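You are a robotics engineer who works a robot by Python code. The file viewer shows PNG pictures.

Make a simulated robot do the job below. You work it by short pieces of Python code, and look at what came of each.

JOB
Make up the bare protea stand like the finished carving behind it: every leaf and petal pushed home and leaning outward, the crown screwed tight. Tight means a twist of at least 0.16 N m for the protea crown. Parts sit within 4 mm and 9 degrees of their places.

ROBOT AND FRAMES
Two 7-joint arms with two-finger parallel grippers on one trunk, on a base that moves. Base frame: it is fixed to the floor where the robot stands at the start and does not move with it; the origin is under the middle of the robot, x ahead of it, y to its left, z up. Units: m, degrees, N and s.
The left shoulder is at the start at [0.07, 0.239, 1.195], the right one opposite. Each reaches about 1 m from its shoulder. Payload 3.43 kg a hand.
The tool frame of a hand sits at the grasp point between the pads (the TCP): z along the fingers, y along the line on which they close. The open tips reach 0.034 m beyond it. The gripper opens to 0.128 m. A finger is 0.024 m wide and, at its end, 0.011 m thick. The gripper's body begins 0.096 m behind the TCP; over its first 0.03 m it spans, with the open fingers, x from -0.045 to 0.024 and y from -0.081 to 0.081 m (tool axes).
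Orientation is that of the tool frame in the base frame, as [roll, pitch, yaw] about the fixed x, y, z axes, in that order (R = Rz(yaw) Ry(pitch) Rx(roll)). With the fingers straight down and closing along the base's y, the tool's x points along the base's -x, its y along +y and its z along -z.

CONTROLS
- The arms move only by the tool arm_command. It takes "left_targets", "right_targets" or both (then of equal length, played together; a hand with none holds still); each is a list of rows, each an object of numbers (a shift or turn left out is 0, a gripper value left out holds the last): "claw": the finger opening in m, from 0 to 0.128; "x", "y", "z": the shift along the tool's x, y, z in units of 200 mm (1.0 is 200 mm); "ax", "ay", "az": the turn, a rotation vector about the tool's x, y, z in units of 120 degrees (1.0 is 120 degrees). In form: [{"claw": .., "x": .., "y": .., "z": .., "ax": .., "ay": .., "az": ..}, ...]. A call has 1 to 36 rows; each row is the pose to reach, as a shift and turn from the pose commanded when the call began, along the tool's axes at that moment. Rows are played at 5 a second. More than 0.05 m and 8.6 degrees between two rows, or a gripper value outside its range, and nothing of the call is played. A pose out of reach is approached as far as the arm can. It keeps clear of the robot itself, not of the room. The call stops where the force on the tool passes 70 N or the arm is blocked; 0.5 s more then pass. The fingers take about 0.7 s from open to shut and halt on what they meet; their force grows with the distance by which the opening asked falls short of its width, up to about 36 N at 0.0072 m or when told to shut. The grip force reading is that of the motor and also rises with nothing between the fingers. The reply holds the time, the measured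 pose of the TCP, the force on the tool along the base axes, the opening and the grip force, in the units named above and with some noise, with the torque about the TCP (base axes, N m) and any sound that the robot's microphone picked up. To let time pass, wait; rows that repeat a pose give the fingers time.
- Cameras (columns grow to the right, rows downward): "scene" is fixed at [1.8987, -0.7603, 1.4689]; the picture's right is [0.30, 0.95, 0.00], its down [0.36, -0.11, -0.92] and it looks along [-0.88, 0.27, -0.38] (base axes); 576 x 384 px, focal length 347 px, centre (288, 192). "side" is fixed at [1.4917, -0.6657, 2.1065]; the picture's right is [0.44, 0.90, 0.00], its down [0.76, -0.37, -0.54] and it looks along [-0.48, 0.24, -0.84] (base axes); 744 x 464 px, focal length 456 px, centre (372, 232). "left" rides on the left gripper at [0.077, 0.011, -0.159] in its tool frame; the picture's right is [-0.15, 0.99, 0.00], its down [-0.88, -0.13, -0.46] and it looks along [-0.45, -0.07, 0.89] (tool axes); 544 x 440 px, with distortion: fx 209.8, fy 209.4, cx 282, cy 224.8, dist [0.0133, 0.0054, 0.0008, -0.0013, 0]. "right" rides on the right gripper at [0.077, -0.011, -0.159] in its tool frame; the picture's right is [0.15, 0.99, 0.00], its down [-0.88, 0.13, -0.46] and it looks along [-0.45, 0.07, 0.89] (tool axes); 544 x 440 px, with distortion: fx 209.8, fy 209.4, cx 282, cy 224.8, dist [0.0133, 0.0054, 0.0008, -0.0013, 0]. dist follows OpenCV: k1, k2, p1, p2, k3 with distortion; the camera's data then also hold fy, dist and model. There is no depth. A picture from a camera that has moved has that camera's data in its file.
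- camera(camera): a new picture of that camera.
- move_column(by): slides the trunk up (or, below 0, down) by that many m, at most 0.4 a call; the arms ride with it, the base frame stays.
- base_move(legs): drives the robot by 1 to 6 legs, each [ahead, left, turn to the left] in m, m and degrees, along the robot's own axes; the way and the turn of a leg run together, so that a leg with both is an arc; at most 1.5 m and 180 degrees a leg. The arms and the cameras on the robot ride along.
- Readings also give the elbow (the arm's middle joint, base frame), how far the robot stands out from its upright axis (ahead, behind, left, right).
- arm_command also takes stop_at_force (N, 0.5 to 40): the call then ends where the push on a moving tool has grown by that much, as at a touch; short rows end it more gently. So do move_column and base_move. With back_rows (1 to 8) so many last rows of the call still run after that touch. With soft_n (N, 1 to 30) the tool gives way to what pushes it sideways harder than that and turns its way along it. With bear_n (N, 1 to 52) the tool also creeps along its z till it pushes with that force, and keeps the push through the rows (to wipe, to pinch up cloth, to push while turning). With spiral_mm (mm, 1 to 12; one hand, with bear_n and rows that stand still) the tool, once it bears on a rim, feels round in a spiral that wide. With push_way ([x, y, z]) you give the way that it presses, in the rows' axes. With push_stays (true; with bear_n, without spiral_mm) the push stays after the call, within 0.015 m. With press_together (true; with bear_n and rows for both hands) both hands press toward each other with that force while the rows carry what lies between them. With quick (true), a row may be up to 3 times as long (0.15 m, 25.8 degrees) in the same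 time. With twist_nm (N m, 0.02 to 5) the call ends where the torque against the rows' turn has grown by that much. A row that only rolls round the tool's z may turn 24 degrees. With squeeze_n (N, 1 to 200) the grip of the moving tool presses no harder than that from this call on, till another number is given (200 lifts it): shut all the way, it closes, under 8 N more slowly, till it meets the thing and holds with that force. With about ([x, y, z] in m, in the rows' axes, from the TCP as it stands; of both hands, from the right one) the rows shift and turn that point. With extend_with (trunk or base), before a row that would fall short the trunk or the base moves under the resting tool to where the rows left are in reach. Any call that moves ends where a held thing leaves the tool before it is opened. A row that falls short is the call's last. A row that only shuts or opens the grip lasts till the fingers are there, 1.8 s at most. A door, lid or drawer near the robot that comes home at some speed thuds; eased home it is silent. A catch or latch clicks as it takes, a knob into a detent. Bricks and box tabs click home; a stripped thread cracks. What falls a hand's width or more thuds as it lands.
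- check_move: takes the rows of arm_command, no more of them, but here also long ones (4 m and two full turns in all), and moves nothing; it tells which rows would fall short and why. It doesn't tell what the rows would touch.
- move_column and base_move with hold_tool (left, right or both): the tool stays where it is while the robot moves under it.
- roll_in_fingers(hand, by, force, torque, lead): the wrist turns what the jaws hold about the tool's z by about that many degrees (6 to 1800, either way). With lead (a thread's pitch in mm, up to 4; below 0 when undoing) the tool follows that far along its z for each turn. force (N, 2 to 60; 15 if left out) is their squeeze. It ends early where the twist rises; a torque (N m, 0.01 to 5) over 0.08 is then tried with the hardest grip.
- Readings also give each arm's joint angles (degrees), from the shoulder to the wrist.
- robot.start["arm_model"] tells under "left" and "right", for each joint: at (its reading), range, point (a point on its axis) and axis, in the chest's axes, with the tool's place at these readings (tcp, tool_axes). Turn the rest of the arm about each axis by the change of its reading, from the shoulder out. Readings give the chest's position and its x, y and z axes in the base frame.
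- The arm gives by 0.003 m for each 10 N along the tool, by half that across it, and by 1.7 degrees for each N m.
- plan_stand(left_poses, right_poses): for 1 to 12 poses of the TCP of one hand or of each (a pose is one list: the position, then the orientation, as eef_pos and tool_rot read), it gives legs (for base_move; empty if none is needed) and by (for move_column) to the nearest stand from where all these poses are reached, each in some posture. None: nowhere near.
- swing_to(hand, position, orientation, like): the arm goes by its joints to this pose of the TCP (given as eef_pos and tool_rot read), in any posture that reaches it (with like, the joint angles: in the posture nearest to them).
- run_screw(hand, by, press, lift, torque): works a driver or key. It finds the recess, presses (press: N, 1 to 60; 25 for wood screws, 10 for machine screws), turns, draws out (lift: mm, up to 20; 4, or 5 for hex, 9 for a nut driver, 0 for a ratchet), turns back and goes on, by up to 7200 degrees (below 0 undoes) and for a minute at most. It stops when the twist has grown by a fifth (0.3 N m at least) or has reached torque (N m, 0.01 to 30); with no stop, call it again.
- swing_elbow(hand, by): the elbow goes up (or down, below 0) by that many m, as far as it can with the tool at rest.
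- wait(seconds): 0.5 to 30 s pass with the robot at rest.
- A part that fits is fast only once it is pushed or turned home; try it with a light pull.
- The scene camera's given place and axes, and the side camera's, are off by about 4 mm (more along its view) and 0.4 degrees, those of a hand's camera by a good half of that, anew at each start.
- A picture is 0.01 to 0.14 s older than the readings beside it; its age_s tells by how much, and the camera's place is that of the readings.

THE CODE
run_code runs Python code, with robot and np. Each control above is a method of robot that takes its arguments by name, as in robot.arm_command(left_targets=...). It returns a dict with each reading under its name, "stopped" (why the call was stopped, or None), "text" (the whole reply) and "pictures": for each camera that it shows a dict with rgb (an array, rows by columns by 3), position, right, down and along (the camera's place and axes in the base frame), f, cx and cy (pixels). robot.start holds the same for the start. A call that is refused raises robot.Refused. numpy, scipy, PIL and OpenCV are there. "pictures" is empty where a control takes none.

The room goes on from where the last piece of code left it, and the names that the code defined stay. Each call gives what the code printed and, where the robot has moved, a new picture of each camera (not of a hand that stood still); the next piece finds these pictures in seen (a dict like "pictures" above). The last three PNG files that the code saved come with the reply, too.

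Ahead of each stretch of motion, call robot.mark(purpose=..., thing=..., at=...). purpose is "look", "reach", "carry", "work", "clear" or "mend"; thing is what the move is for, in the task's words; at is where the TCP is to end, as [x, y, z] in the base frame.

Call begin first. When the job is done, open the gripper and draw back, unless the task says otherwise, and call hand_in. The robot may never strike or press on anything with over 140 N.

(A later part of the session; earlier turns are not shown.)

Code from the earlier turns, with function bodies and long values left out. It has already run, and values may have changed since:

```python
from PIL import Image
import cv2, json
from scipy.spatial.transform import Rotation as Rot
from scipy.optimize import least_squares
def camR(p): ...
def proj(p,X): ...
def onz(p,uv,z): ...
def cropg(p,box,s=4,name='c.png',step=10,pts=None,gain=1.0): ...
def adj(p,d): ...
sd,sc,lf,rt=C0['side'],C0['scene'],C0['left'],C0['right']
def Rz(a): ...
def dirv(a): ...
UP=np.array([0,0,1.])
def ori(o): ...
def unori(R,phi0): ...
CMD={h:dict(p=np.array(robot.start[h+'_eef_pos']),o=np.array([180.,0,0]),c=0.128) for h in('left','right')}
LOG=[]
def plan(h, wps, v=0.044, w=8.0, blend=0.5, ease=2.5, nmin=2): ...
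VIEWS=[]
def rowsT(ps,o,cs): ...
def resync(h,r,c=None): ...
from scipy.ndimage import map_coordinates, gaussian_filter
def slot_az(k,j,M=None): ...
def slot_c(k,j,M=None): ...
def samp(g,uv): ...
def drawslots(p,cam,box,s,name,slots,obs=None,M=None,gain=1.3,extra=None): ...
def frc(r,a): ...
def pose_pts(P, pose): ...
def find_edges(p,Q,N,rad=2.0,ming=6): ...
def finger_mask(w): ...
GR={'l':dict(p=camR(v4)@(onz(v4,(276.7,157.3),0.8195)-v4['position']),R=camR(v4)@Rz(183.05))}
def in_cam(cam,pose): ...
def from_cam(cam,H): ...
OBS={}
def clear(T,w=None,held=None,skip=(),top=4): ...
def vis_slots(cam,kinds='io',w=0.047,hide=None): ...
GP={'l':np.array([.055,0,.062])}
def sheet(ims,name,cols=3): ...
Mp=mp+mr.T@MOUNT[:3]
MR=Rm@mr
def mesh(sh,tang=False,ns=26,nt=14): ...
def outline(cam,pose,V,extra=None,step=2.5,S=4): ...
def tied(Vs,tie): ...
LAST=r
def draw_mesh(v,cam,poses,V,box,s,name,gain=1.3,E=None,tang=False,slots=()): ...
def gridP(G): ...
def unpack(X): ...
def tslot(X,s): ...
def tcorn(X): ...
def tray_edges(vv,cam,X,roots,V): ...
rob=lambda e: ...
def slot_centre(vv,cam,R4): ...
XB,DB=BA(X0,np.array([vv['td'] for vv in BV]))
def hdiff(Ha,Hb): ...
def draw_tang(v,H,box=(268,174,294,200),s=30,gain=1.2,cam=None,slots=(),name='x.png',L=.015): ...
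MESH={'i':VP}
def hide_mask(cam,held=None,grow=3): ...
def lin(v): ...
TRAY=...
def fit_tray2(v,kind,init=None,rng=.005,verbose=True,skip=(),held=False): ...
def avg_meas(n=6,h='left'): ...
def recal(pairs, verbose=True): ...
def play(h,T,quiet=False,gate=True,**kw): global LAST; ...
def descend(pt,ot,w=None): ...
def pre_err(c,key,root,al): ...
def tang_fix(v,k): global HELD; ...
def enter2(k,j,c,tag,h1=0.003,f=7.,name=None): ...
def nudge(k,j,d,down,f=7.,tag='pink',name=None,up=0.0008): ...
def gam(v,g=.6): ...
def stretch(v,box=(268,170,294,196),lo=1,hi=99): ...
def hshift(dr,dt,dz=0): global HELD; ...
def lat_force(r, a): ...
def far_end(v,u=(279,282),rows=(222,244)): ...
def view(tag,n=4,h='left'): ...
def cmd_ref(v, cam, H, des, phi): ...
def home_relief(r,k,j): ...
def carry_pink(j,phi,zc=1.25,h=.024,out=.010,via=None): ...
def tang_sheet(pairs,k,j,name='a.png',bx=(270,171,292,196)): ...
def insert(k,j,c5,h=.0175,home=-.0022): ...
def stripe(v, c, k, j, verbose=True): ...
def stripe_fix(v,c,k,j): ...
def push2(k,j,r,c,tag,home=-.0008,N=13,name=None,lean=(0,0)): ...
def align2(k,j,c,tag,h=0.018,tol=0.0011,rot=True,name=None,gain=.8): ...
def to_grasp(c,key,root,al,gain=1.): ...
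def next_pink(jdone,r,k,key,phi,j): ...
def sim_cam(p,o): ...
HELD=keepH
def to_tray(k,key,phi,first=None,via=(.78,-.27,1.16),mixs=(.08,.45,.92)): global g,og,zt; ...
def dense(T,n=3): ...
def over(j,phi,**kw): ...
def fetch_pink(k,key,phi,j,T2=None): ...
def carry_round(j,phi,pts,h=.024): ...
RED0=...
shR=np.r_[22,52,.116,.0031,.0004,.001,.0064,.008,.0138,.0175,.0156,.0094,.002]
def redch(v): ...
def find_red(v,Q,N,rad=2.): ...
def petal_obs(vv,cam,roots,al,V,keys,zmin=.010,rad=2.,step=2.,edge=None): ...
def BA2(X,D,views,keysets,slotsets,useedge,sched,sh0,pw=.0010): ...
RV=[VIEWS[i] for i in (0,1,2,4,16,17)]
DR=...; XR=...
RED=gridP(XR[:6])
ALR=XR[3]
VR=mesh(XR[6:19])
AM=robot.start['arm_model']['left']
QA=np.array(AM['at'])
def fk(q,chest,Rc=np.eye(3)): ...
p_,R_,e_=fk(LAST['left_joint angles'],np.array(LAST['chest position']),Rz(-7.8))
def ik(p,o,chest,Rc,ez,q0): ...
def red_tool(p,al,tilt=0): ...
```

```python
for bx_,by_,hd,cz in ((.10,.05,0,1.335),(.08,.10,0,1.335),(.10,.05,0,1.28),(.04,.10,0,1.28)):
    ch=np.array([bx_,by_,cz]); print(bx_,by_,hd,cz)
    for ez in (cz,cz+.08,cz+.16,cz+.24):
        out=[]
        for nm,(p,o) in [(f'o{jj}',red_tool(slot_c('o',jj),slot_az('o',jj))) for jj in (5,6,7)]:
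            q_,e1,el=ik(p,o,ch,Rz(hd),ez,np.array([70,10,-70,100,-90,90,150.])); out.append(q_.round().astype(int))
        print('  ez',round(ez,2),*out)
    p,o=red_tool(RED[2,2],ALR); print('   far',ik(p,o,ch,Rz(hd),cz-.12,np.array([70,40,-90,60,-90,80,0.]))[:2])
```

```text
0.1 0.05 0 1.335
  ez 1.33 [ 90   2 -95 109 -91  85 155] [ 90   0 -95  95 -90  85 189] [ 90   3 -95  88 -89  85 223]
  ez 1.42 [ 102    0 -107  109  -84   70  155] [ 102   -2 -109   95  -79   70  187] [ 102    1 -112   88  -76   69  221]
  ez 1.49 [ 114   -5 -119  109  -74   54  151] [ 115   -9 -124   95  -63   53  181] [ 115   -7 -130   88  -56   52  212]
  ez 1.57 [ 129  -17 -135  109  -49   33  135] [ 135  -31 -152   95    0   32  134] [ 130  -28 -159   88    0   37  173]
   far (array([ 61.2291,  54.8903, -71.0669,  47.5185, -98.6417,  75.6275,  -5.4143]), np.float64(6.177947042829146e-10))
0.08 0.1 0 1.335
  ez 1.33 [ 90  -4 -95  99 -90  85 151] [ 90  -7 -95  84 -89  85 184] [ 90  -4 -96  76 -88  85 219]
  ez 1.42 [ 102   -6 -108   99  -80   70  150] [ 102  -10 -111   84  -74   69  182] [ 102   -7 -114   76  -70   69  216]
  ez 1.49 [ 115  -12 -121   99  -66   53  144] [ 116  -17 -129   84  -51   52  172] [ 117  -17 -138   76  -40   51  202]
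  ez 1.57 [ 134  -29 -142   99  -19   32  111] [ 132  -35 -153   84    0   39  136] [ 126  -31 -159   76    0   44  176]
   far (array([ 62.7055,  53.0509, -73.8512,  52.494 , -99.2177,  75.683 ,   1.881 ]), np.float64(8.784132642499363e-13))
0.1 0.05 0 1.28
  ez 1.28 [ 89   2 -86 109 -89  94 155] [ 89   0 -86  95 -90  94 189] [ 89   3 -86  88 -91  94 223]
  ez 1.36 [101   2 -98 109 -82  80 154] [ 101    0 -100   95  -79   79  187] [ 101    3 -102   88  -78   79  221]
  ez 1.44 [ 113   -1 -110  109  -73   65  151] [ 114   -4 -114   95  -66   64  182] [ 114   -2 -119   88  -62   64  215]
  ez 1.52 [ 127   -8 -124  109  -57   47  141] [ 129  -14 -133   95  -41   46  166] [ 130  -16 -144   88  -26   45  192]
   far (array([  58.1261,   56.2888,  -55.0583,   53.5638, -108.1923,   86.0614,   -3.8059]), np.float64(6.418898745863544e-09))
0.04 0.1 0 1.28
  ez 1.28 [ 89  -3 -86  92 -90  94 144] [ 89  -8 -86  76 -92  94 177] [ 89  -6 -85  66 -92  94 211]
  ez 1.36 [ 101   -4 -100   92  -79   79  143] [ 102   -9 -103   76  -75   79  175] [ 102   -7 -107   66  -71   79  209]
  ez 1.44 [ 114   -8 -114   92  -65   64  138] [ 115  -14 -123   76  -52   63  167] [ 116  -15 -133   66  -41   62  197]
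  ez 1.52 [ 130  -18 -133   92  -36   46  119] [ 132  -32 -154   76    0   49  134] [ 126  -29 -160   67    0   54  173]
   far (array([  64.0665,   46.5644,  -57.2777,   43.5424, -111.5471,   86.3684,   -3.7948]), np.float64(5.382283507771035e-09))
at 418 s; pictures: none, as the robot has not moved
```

```python
vv=VIEWS[-1]
for i,uvs in ((24,None),):
    print(VIEWS[i]['position'])
print('table edge',[onz(sd,uv,.80).round(3) for uv in [(240,208),(330,171),(400,143),(470,114)]], 'base edge from hand view',[onz(VIEWS[66],uv,.80).round(3) for uv in [(30,236),(200,235),(480,232)]])
for bx_,by_,hd,cz in ((.16,.08,0,1.335),(.18,.08,0,1.335),(.18,.12,0,1.335),(.18,.03,0,1.335),(.20,.08,0,1.335)):
    ch=np.array([bx_+.003,by_,cz]); print(bx_,by_,hd,cz)
    for ez,dz,dr in ((cz-.1,0,0),(cz,0,0),(cz+.08,0,0),(cz,.14,.015)):
        out=[]
        for jj in (3,5,6):
            p,o=red_tool(slot_c('o',jj),slot_az('o',jj)); q_,e1,el=ik(p+dz*UP+dr*dirv(slot_az('o',jj)),o,ch,Rz(hd),ez,np.array([70,10,-70,100,-90,90,150.])); out.append(q_.round().astype(int))
        print('  ez',round(ez,2),dz,*out)
    for kk in ((0,0),(2,2)):
        p,o=red_tool(RED[kk],ALR); q_,e1,el=ik(p,o,ch,Rz(hd),cz-.12,np.array([70,40,-90,60,-90,80,0.])); print('   ',kk,q_.round(),el.round(2))
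```

```text
[0.6485 0.0918 1.219 ]
table edge [array([ 0.454, -0.67 ,  0.8  ]), array([ 0.441, -0.32 ,  0.8  ]), array([ 0.433, -0.021,  0.8  ]), array([0.42 , 0.308, 0.8  ])] base edge from hand view [array([0.396, 0.563, 0.8  ]), array([0.415, 0.191, 0.8  ]), array([ 0.455, -0.448,  0.8  ])]
0.16 0.08 0 1.335
  ez 1.23 0 [ 75  13 -82 132 -98 103  75] [  76   -4  -83  113 -100  103  164] [  75   -5  -80  101 -103  103  197]
  ez 1.33 0 [ 90  13 -96 132 -94  85  77] [ 90  -4 -95 113 -92  85 166] [ 90  -5 -95 101 -91  85 199]
  ez 1.42 0 [ 102   11 -107  132  -91   71   78] [ 102   -6 -105  113  -85   70  165] [ 102   -7 -107  101  -81   70  198]
  ez 1.33 0.14 [ 88  11 -67 132 -76 108  81] [ 88  -8 -71 110 -85 108 168] [ 88  -9 -71  96 -90 109 198]
    (0, 0) [ 183.  105. -208.  120. -115.   77.   40.] [0.26 0.73 1.22]
    (2, 2) [  50.   65.  -63.   71. -102.   76.    7.] [0.4  0.7  1.21]
0.18 0.08 0 1.335
  ez 1.23 0 [ 76  12 -83 134 -97 103  80] [  76   -5  -84  115 -100  103  167] [  75   -6  -81  103 -102  103  200]
  ez 1.33 0 [ 90  12 -96 134 -94  85  81] [ 90  -5 -95 115 -92  85 169] [ 90  -5 -95 103 -91  85 202]
  ez 1.42 0 [ 102    9 -107  134  -92   71   82] [ 102   -7 -105  115  -86   70  169] [ 102   -7 -106  103  -82   70  201]
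  ez 1.33 0.14 [ 88   9 -67 134 -75 107  86] [ 88 -10 -71 113 -84 108 172] [ 88  -9 -71  99 -89 109 202]
    (0, 0) [ 173.  105. -198.  122. -116.   77.   40.] [0.27 0.73 1.21]
    (2, 2) [  46.   67.  -59.   75. -103.   76.    9.] [0.4  0.7  1.21]
0.18 0.12 0 1.335
  ez 1.23 0 [ 76   6 -83 129 -98 103  80] [  75  -10  -84  109 -101  103  166] [  75  -11  -81   97 -103  103  199]
  ez 1.33 0 [ 90   6 -96 129 -94  85  82] [ 90 -10 -95 109 -91  85 168] [ 90 -10 -95  97 -90  85 201]
  ez 1.42 0 [ 102    4 -106  129  -90   71   82] [ 102  -12 -104  109  -84   70  167] [ 102  -13 -107   97  -80   70  199]
  ez 1.33 0.14 [ 88   4 -68 130 -77 108  86] [ 88 -15 -71 106 -86 109 170] [ 88 -15 -71  92 -91 109 200]
    (0, 0) [ 188.  104. -216.  126. -118.   77.   48.] [0.29 0.77 1.22]
    (2, 2) [  47.   67.  -62.   82. -104.   76.   16.] [0.4  0.74 1.21]
0.18 0.03 0 1.335
  ez 1.23 0 [ 75  19 -82 140 -97 103  77] [ 76   1 -83 123 -99 103 168] [  76    1  -81  111 -101  103  201]
  ez 1.33 0 [ 90  19 -97 140 -95  85  79] [ 90   1 -96 123 -93  85 170] [ 90   1 -95 111 -92  85 203]
  ez 1.42 0 [ 102   17 -109  140  -94   71   80] [ 102   -1 -105  123  -88   71  170] [ 102   -1 -107  111  -84   70  203]
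  ez 1.33 0.14 [ 88  17 -65 139 -72 107  84] [ 88  -4 -70 120 -81 108 173] [ 88  -3 -71 106 -86 109 203]
    (0, 0) [ 160.  106. -183.  117. -114.   77.   31.] [0.24 0.68 1.21]
    (2, 2) [  47.   67.  -58.   66. -101.   76.   -0.] [0.4  0.65 1.21]
0.2 0.08 0 1.335
  ez 1.23 0 [ 76  10 -84 137 -97 103  84] [ 76  -6 -84 118 -99 103 171] [  75   -6  -82  106 -101  103  203]
  ez 1.33 0 [ 90  10 -97 137 -94  85  85] [ 90  -6 -95 118 -92  85 173] [ 90  -6 -95 106 -91  85 205]
  ez 1.42 0 [ 102    8 -107  137  -93   71   86] [ 102   -8 -104  118  -87   70  173] [ 102   -8 -106  106  -83   70  205]
  ez 1.33 0.14 [ 88   7 -66 137 -74 107  90] [ 88 -11 -71 115 -83 108 175] [ 88 -10 -71 101 -88 109 205]
    (0, 0) [ -17.   75.   -9.  125. -118.   77.   40.] [0.27 0.73 1.22]
    (2, 2) [  41.   69.  -55.   79. -103.   76.   10.] [0.4  0.71 1.21]
at 418 s; pictures: none, as the robot has not moved
```

```python
for kk,p in RED.items(): OBS[f'red{kk}']=pose_pts(VR[::2,::2].reshape(-1,3),(p,Rz(ALR)))
MESH['o']=VR
g,og=red_tool(RED[0,0],ALR); robot.mark(purpose='reach',thing='red petal',at=[float(x) for x in g])
b0=np.array(LAST['robot x, y, heading']); bL=np.array([.16,.12,0.])
rel=np.r_[g[:2]-bL[:2],0]; pw=np.r_[b0[:2],1.175]+Rz(b0[2])@rel; print(pw)
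T=plan('left',[([.715,.0,1.19],[305,0,10],.02),(pw,[og[0]+b0[2],0,0],.048)]); 
if clear(dense(T))>.02:
    r=play('left',T)
    l1=Rz(-b0[2])@np.array([.08-b0[0],-.64-b0[1],0])
    r=robot.base_move(legs=[[float(l1[0]),float(l1[1]),float(-b0[2])],[0.0,0.62,0.0],[0.08,0.14,0.0]]); LAST=r; LOG.append(r); print(r['text'])
```

```text
[ 0.7377 -0.3302  1.175 ]
clearance mm [('i0/finger', 23), ('i7/finger', 36), ('i1/finger', 42), ('model/finger', 71)]
t 420.5 stop: None | p [0.7382, -0.3312, 1.1783] o [356.    0.   -0.1] F [0.1, 0.5, -0.1] T [0.01, -0.01, 0.01] w 0.0477 g 0.1 
   q [56.5, 82.7, -37.8, 132.3, -80.2, 106.6, 52.8] elbow [0.534, -0.0791, 1.3158]
    ["left joints allow a turn about the tool's z of: [220.0, -120.0]"]
time: 427.2
left_eef_pos: [0.5255, 0.5654, 1.1782]
left_tool_rot: [179.9, 0.0, 4.4]
left_force: [0.7, 0.7, -0.1]
left_wrist_torque: [0.02, -0.02, 0.01]
left_grip_width: 0.0477
left_grasp_force: 0.0
left_joint angles: [56.4, 82.9, -37.8, 132.3, -80.1, 106.4, 52.6]
left_elbow: [0.2855, 0.7851, 1.3114]
right_eef_pos: [0.4861, -0.424, 1.2426]
right_tool_rot: [179.8, -0.2, 151.0]
right_force: [0.6, 0.1, 0.0]
right_wrist_torque: [0.01, -0.03, 0.01]
right_grip_width: 0.1282
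right_grasp_force: 0.0
right_joint angles: [106.9, 97.3, -78.4, 123.5, -75.2, 114.5, -121.0]
right_elbow: [0.2055, -0.5473, 1.3313]
trunk travel left (down, up): [-0.813, 0.127]
robot x, y, heading: [0.1474, 0.1215, 0.6]
stands out: [0.483, 0.299, 0.739, 0.741]
chest position: [0.1535, 0.1205, 1.3321]
chest axes: [[0.9999, 0.013, -0.0015], [-0.013, 0.9999, 0.0007], [0.0015, -0.0007, 1.0]]
at 427 s; pictures: scene, right, left, side
```

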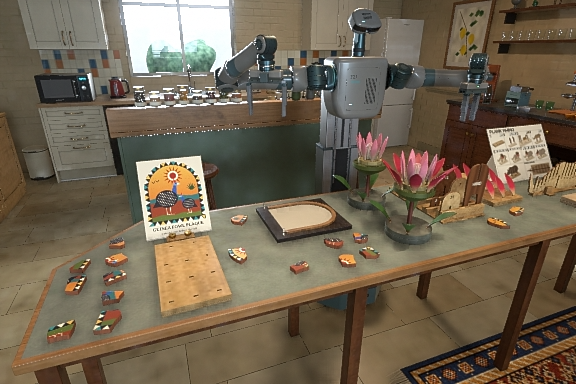

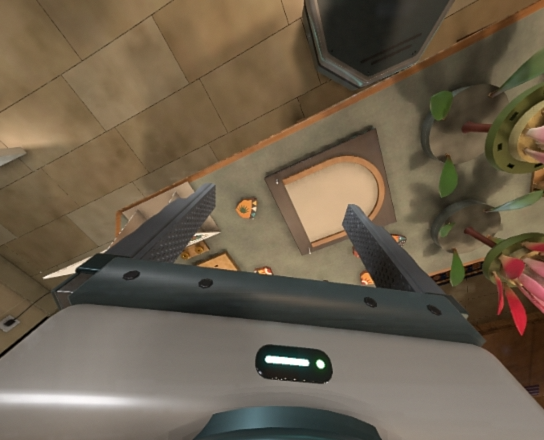

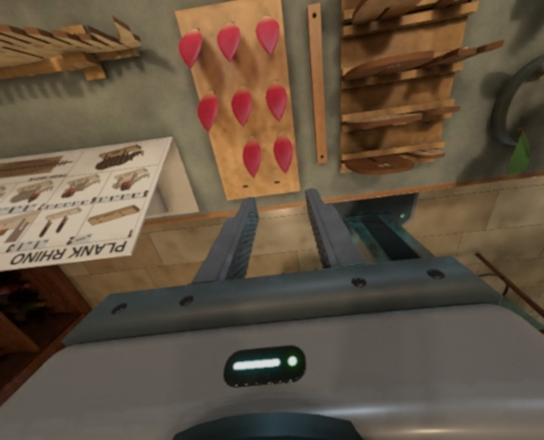

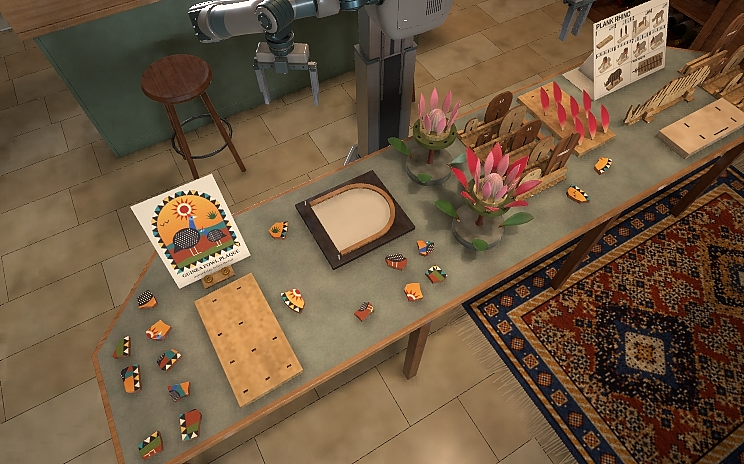

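```python
resync('left',LAST); CMD['left']['o'][0]%=360; CMD['left']['o'][0]+=360*(CMD['left']['o'][0]<180); print(CMD['left'])
v=view('red far',8); RV.append(v); DR=np.r_[DR,np.zeros((1,6))]
Lc=(np.array([onz(v,uv,.824) for uv in [(175,11),(227,199),(299,192),(245.5,186.5),(276,182.5)]])-XR[:3])@Rz(ALR); print(Lc)
print((np.array([onz(RV[5],uv,.824) for uv in [(350,146),(233,191),(403,168)]])-XR[:3])@Rz(ALR))
XR,DR=BA2(XR,DR,RV,[list(RED)]*7,[[]]*7,[0]*7,[(4,find_red,0),(2,None,0)],shR)
RED=gridP(XR[:6]); ALR=XR[3]; VR=mesh(XR[6:19]); print(XR[:19]); print(DR[-1]*[1e3,1e3,1e3,57.3,57.3,57.3])
draw_mesh(v,adj(v,DR[-1]),[(p,Rz(ALR)) for p in RED.values()],VR,(160,0,320,210),5,'a.png');
```

```text
{'p': array([0.5255, 0.5654, 1.1782]), 'o': array([364.4,  -0. ,   0.1]), 'c': np.float64(0.048)}
[[-0.2198 -0.1613 -0.0007]
 [ 0.1353 -0.1591 -0.0007]
 [ 0.1406  0.026  -0.0007]
 [ 0.1091 -0.1053 -0.0007]
 [ 0.1088 -0.0282 -0.0007]]
[[ 0.1102 -0.0255 -0.0007]
 [ 0.1401 -0.1597 -0.0007]
 [ 0.1407  0.0285 -0.0007]]
[(1185, 0.27), (67, 0.39)]
[(1130, 0.45), (67, 0.51)]
[  0.5736   0.5635   0.8254 183.651    0.0949   0.0659  25.7738  50.9092   0.1124   0.0032   0.0009   0.0017   0.0067   0.0091   0.0176   0.0202   0.0177   0.0104   0.0016]
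[-0.4829 -0.766   0.7139 -0.0776  0.0706 -0.2251]
at 427 s; pictures: a.png
```

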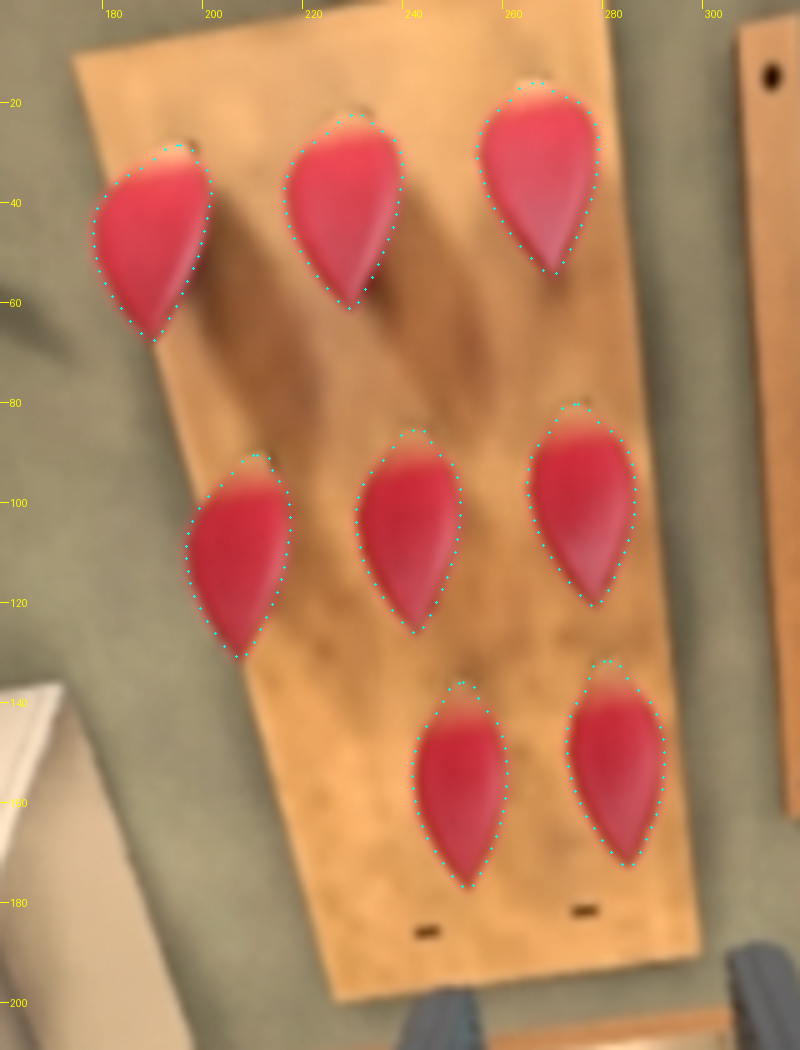

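```python
XR[19:27]=XB[19:27]
slotsR=[[],[],[],[],['a'],['a'],['a','b']]
def petal_obs_r(vv,cam,roots,al,V,keys,zmin=.012,**kw): return _petal_obs(vv,cam,roots,al,V,keys,zmin=max(zmin,.027 if V.shape==VR.shape and np.ptp(V[...,1])>.035 else zmin),**kw)
_petal_obs=petal_obs; petal_obs=petal_obs_r
XR,DR=BA2(XR,DR,RV,[list(RED)]*7,slotsR,[0,0,0,0,0,0,1],[(2,None,1),(1.75,None,1)],np.r_[XR[6:12],.0064,.009,XR[14:19]])
for a_ in unpack(XR): print(a_)
print((DR*[1e3,1e3,1e3,57.3,57.3,57.3]).round(2))
RED=gridP(XR[:6]); ALR=XR[3]; VR=mesh(XR[6:19]); MESH['o']=VR
i_=np.argmax(VR[:,0,1]); print('widest',VR[i_-2:i_+3,0])
def held_red(tilt=0):
    t,o=red_tool(np.zeros(3),0,tilt); R=ori(o); return dict(p=MR@(R.T@(-t)-Mp),R=MR@R.T)
keepH=HELD; ims=[]
for tilt,h_,out_ in ((0,.02,0),(6,.02,0),(12,.02,0)):
    HELD=held_red(tilt); p,o=red_tool(slot_c('o',3)+h_*UP+out_*dirv(slot_az('o',3)),slot_az('o',3),tilt); cam=sim_cam(p,o)
    m=hide_mask(cam,'o',1)*100+finger_mask(.04)*50; vv=dict(rgb=np.dstack([m]*3).astype(np.uint8)); drawslots(vv,cam,(180,40,380,270),2.6,'x.png',[('o',jj) for jj in range(8)]); ims.append(Image.open('x.png').copy())
    print(tilt,vis_slots(cam,'o',w=.04,hide=hide_mask(cam,'o',1)),cam['position']-slot_c('o',3))
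HELD=keepH; sheet(ims,'a.png',3)
```

```text
[(983, 0.44), (8, 0.36), (53, 0.17), (67, 0.4)]
[(1000, 0.47), (8, 0.52), (55, 0.18), (67, 0.43)]
[  0.5753   0.5637   0.8243 183.6486   0.0946   0.0657]
[26.7166 50.1191  0.1157  0.0034  0.0011  0.0017  0.0072  0.0082  0.0161  0.0202  0.0177  0.0103  0.0013]
[ 0.1113 -0.0258  0.1108 -0.1055]
[-0.2175  0.141  -0.1605  0.029 ]
[-0.1135 -0.     -0.0004]
[[-0.05  0.44  0.28 -0.05  0.13  0.11]
 [-0.21 -0.4  -0.36 -0.08 -0.13  0.06]
 [ 0.22  0.41 -0.13 -0.04  0.09  0.13]
 [-0.06  0.36 -0.8   0.09  0.07  0.02]
 [ 0.12  0.08 -0.5  -0.03 -0.21 -0.01]
 [ 0.31 -0.04  0.45  0.04  0.05  0.05]
 [-0.33 -0.86  0.74 -0.06  0.21 -0.23]]
widest [[0.0216 0.0187 0.0405]
 [0.0244 0.0196 0.0447]
 [0.0274 0.0201 0.0489]
 [0.0306 0.0201 0.0529]
 [0.0339 0.0198 0.0568]]
0 [('o', 0), ('o', 4), ('o', 7)] [ 0.0254 -0.0376  0.2457]
6 [] [ 0.0126 -0.0263  0.2526]
12 [] [-0.0007 -0.0145  0.2577]
at 427 s; pictures: x.png, a.png
```

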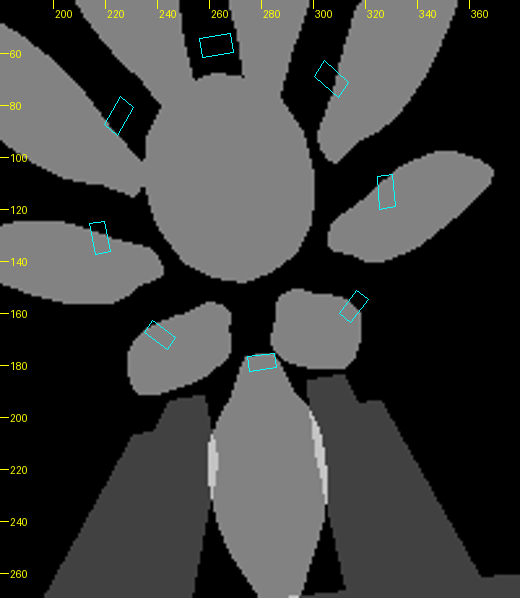

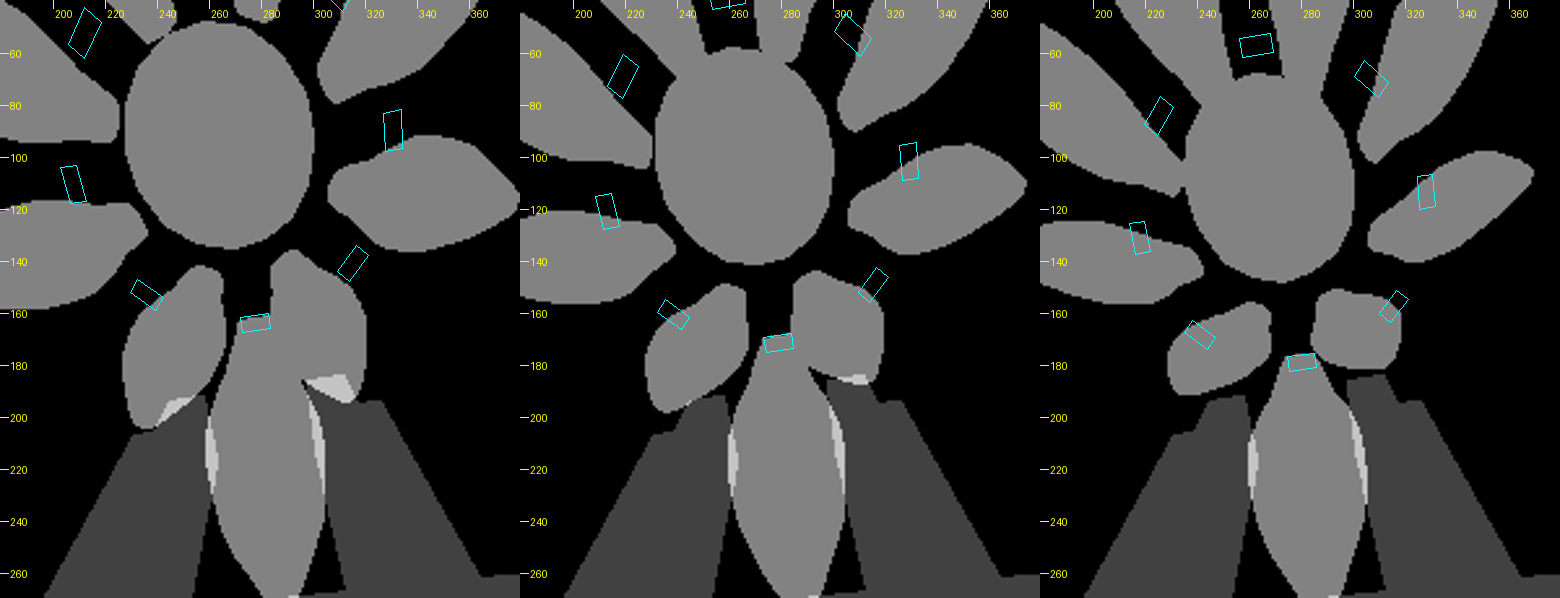

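```python
TRAY['o']=dict(roots=RED,al=ALR,V=VR,corn=tcorn(XR),slots={'a':tslot(XR,'a').mean(0),'b':tslot(XR,'b').mean(0)},left=list(RED),bias=(XR[27],.03))
GP['o']=np.array([.0295,-.0008,.066]); GR['o']=held_red(0)
v['td']=DR[-1]; v['tcam']=adj(v,DR[-1]); REF={'tray':v}
k=(0,0); g,og=cmd_ref(v,v['tcam'],GR['o'],(RED[k],Rz(ALR)),363.6); print(g,og)
T=plan('left',[(g+.10*UP,og,.048),(g+.058*UP,og,.048)]); print(clear(dense(T))); r=play('left',T)
v=view('red hover',6); c=fit_tray2(v,'o',init=DR[-1]); e=pre_err(c,'o',RED[k],ALR)
draw_mesh(v,c,[(p,Rz(ALR)) for p in RED.values()],VR,(140,0,400,270),4,'a.png',E=v['E']);
```

```text
[0.5456 0.5628 0.8911] [363.9087  -0.247    0.0521]
clearance mm [('red(0, 0)/finger', 20), ('red(0, 1)/finger', 24), ('red(1, 0)/finger', 47), ('red(1, 1)/finger', 50)]
0.020496478854888565
t 429.3 stop: None | p [0.5475, 0.5626, 0.9475] o [363.9  -0.2  -0.1] F [0.5, -0.1, 0.3] T [0.0, 0.01, 0.01] w 0.0477 g 0.0 
   q [32.8, 78.1, -52.4, 126.4, -109.8, 80.8, 49.3] elbow [0.2897, 0.7781, 1.2485]
    ["left joints allow a turn about the tool's z of: [220.0, -120.0]"]
tray [(360, 0.31), (40, 0.22)] d [-1.33 -1.04  1.4  -0.04  0.33 -0.07]
tcp to go (tool) mm [-1.64 -0.08 58.05] turn [ 0.06  0.05 -0.09]
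at 429 s; pictures: scene, left, side, a.png
```

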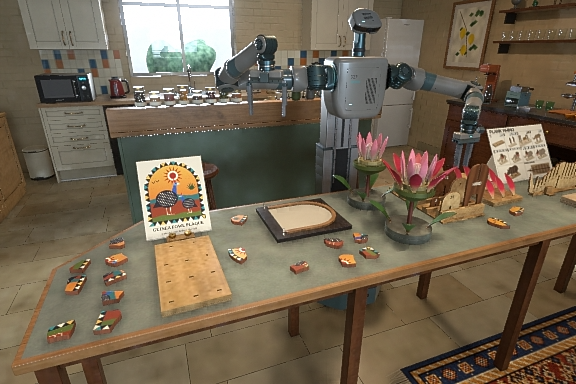

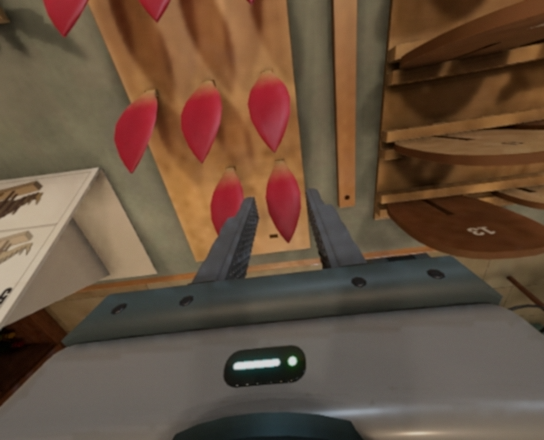

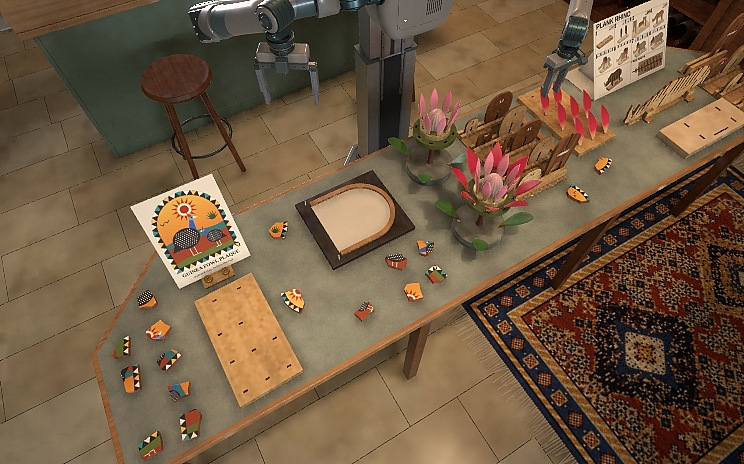

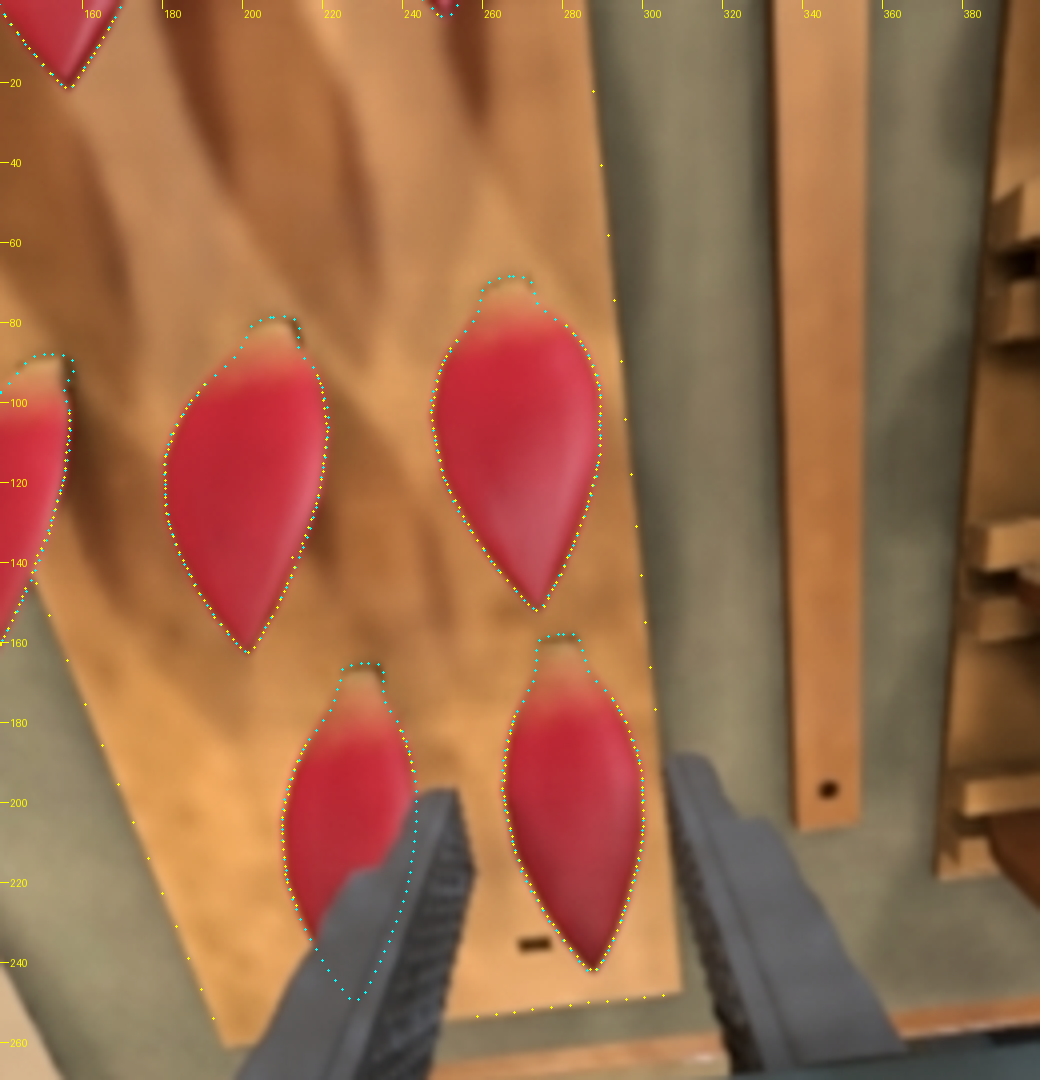

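```python
GP['o']=np.array([.029,.0005,.066]); GR['o']=held_red(0)
g,og=cmd_ref(REF['tray'],REF['tray']['tcam'],GR['o'],(RED[k],Rz(ALR)),363.6)
pt,ot=to_grasp(c,'o',RED[k],ALR,gain=.7); r=play('left',descend(pt,ot))
v2=view('red pre',6); c2=fit_tray2(v2,'o',init=v['td'],rng=.002); e=pre_err(c2,'o',RED[k],ALR); REF['tray']=v2
draw_mesh(v2,c2,[(RED[k],Rz(ALR))],VR,(220,145,345,290),7,'a.png',E=v2['E']);
```

```text
t 431.7 stop: None | p [0.5459, 0.5629, 0.8879] o [363.9  -0.2  -0.1] F [0.2, 0.3, -1.2] T [-0.01, 0.04, -0.03] w 0.0477 g 0.0 
   q [28.3, 75.0, -55.0, 122.2, -115.9, 76.0, 48.8] elbow [0.2935, 0.7701, 1.2228]
    ["left joints allow a turn about the tool's z of: [220.0, -120.0]"]
tray [(399, 0.38), (26, 0.32)] d [-0.07 -0.34  1.53 -0.06  0.48 -0.15]
tcp to go (tool) mm [0.08 0.4  0.85] turn [ 0.05  0.19 -0.09]
at 432 s; pictures: scene, left, side, a.png
```

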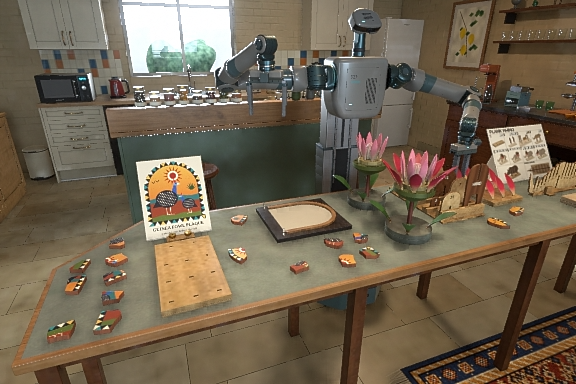

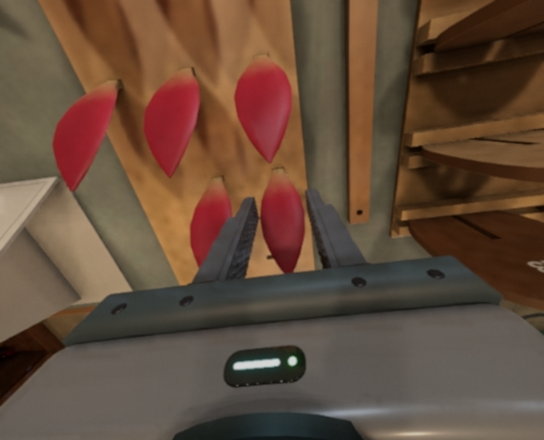

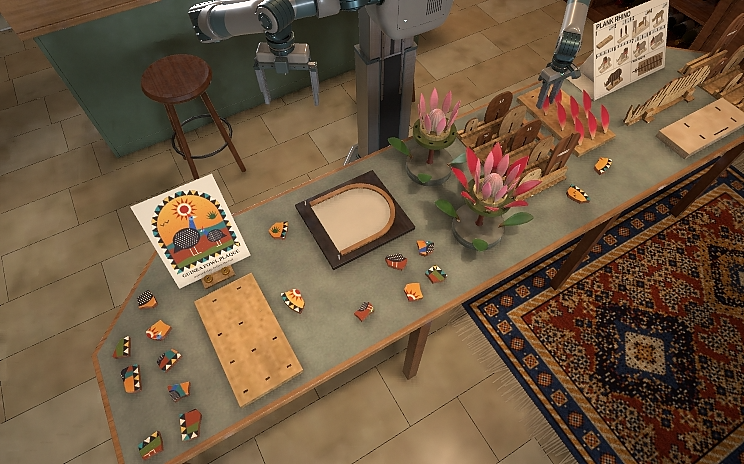

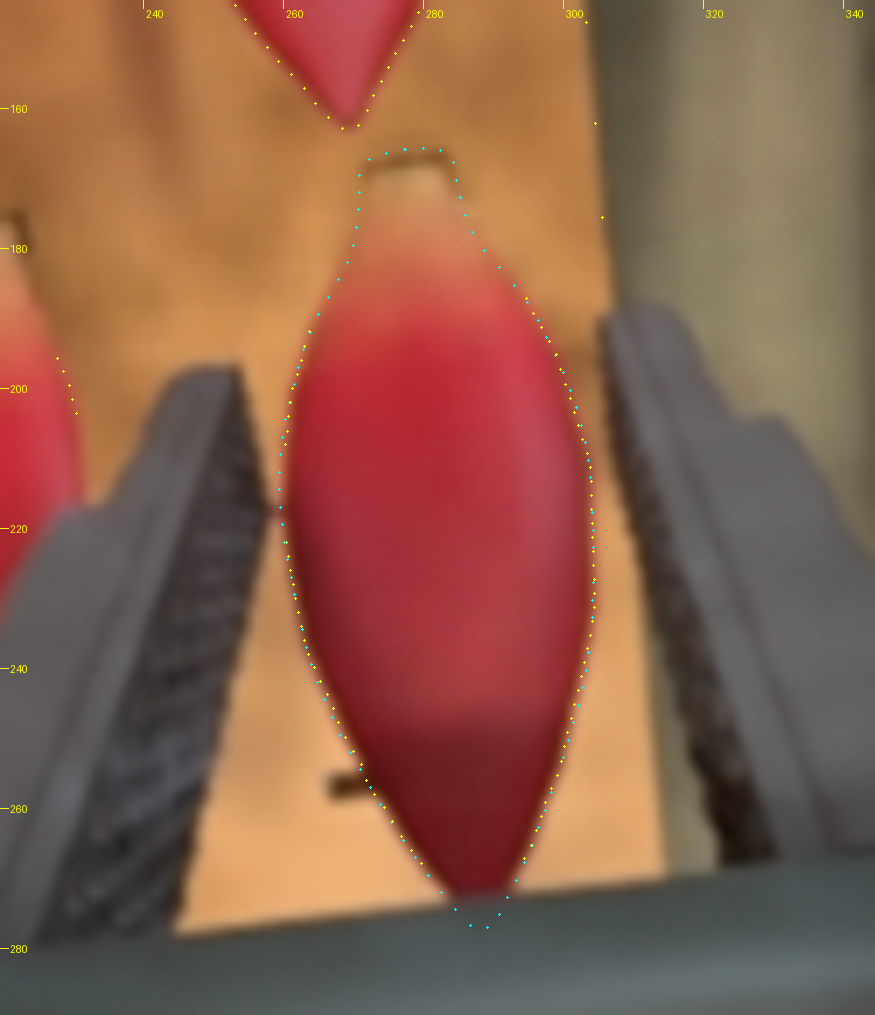

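```python
j=3
pt=CMD['left']['p']+ori(CMD['left']['o'])@np.array([0,.0003,0]); o=CMD['left']['o']
r=play('left',rowsT([pt]*2,o,[0,0]),gate=False,quiet=True); print('shut w',r['left_grip_width'],'g',r['left_grasp_force'],end=' '); frc(r,ALR)
v3=view('shut',6); c3=fit_tray2(v3,'o',init=v2['td'],rng=0); pre_err(c3,'o',RED[k],ALR); HELD=in_cam(c3,(RED[k],Rz(ALR))); hdiff(HELD,GR['o']); H_shut=HELD
if .034<r['left_grip_width']<.043:
    robot.mark(purpose='carry',thing='red petal',at=[float(x) for x in red_tool(slot_c('o',j),slot_az('o',j))[0]])
    r=play('left',rowsT([pt+d*UP for d in (.003,.009,.017,.03,.05,.075,.10)],o,[0]*7),quiet=True); print('lifted w',r['left_grip_width'],r['stopped'],end=' '); frc(r,ALR)
    TRAY['o']['left'].remove(k); TRAY['o']['slots'][k]=RED[k]; OBS.pop(f'red{k}')
    v4=view('lifted',8)
    sheet([draw_mesh(vv,vv,[from_cam(vv,HELD)],VR,(245,150,320,280),7,'x.png',tang=True) for vv in (v3,v4)]+[cropg(v4,(245,150,320,280),7,'x.png',gain=1.3)],'a.png',3)
    sheet([draw_tang(stretch(vv,(262,152,294,184)),HELD,box=(262,152,294,184),s=18,gain=1,L=.0128) for vv in (v3,v4)],'b.png',2)
```

```text
shut w 0.0395 g 36.1 F(rad,tan,up) [-1.1  0.9  0.9] T [-0.01  0.   -0.04]
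tray [(375, 0.42), (26, 0.23)] d [ 0.36 -0.4   1.63 -0.04  0.55 -0.01]
tcp to go (tool) mm [0.03 0.56 1.14] turn [ 0.11  0.32 -0.25]
  dH (rad,tan,up) mm [-0.4   0.81 -0.98] deg [ 0.11  0.32 -0.25]
lifted w 0.0395 None F(rad,tan,up) [ 0.6 -0.1  0.3] T [-0.   -0.01  0.02]
at 434 s; pictures: scene, left, side, a.png, x.png, b.png
```

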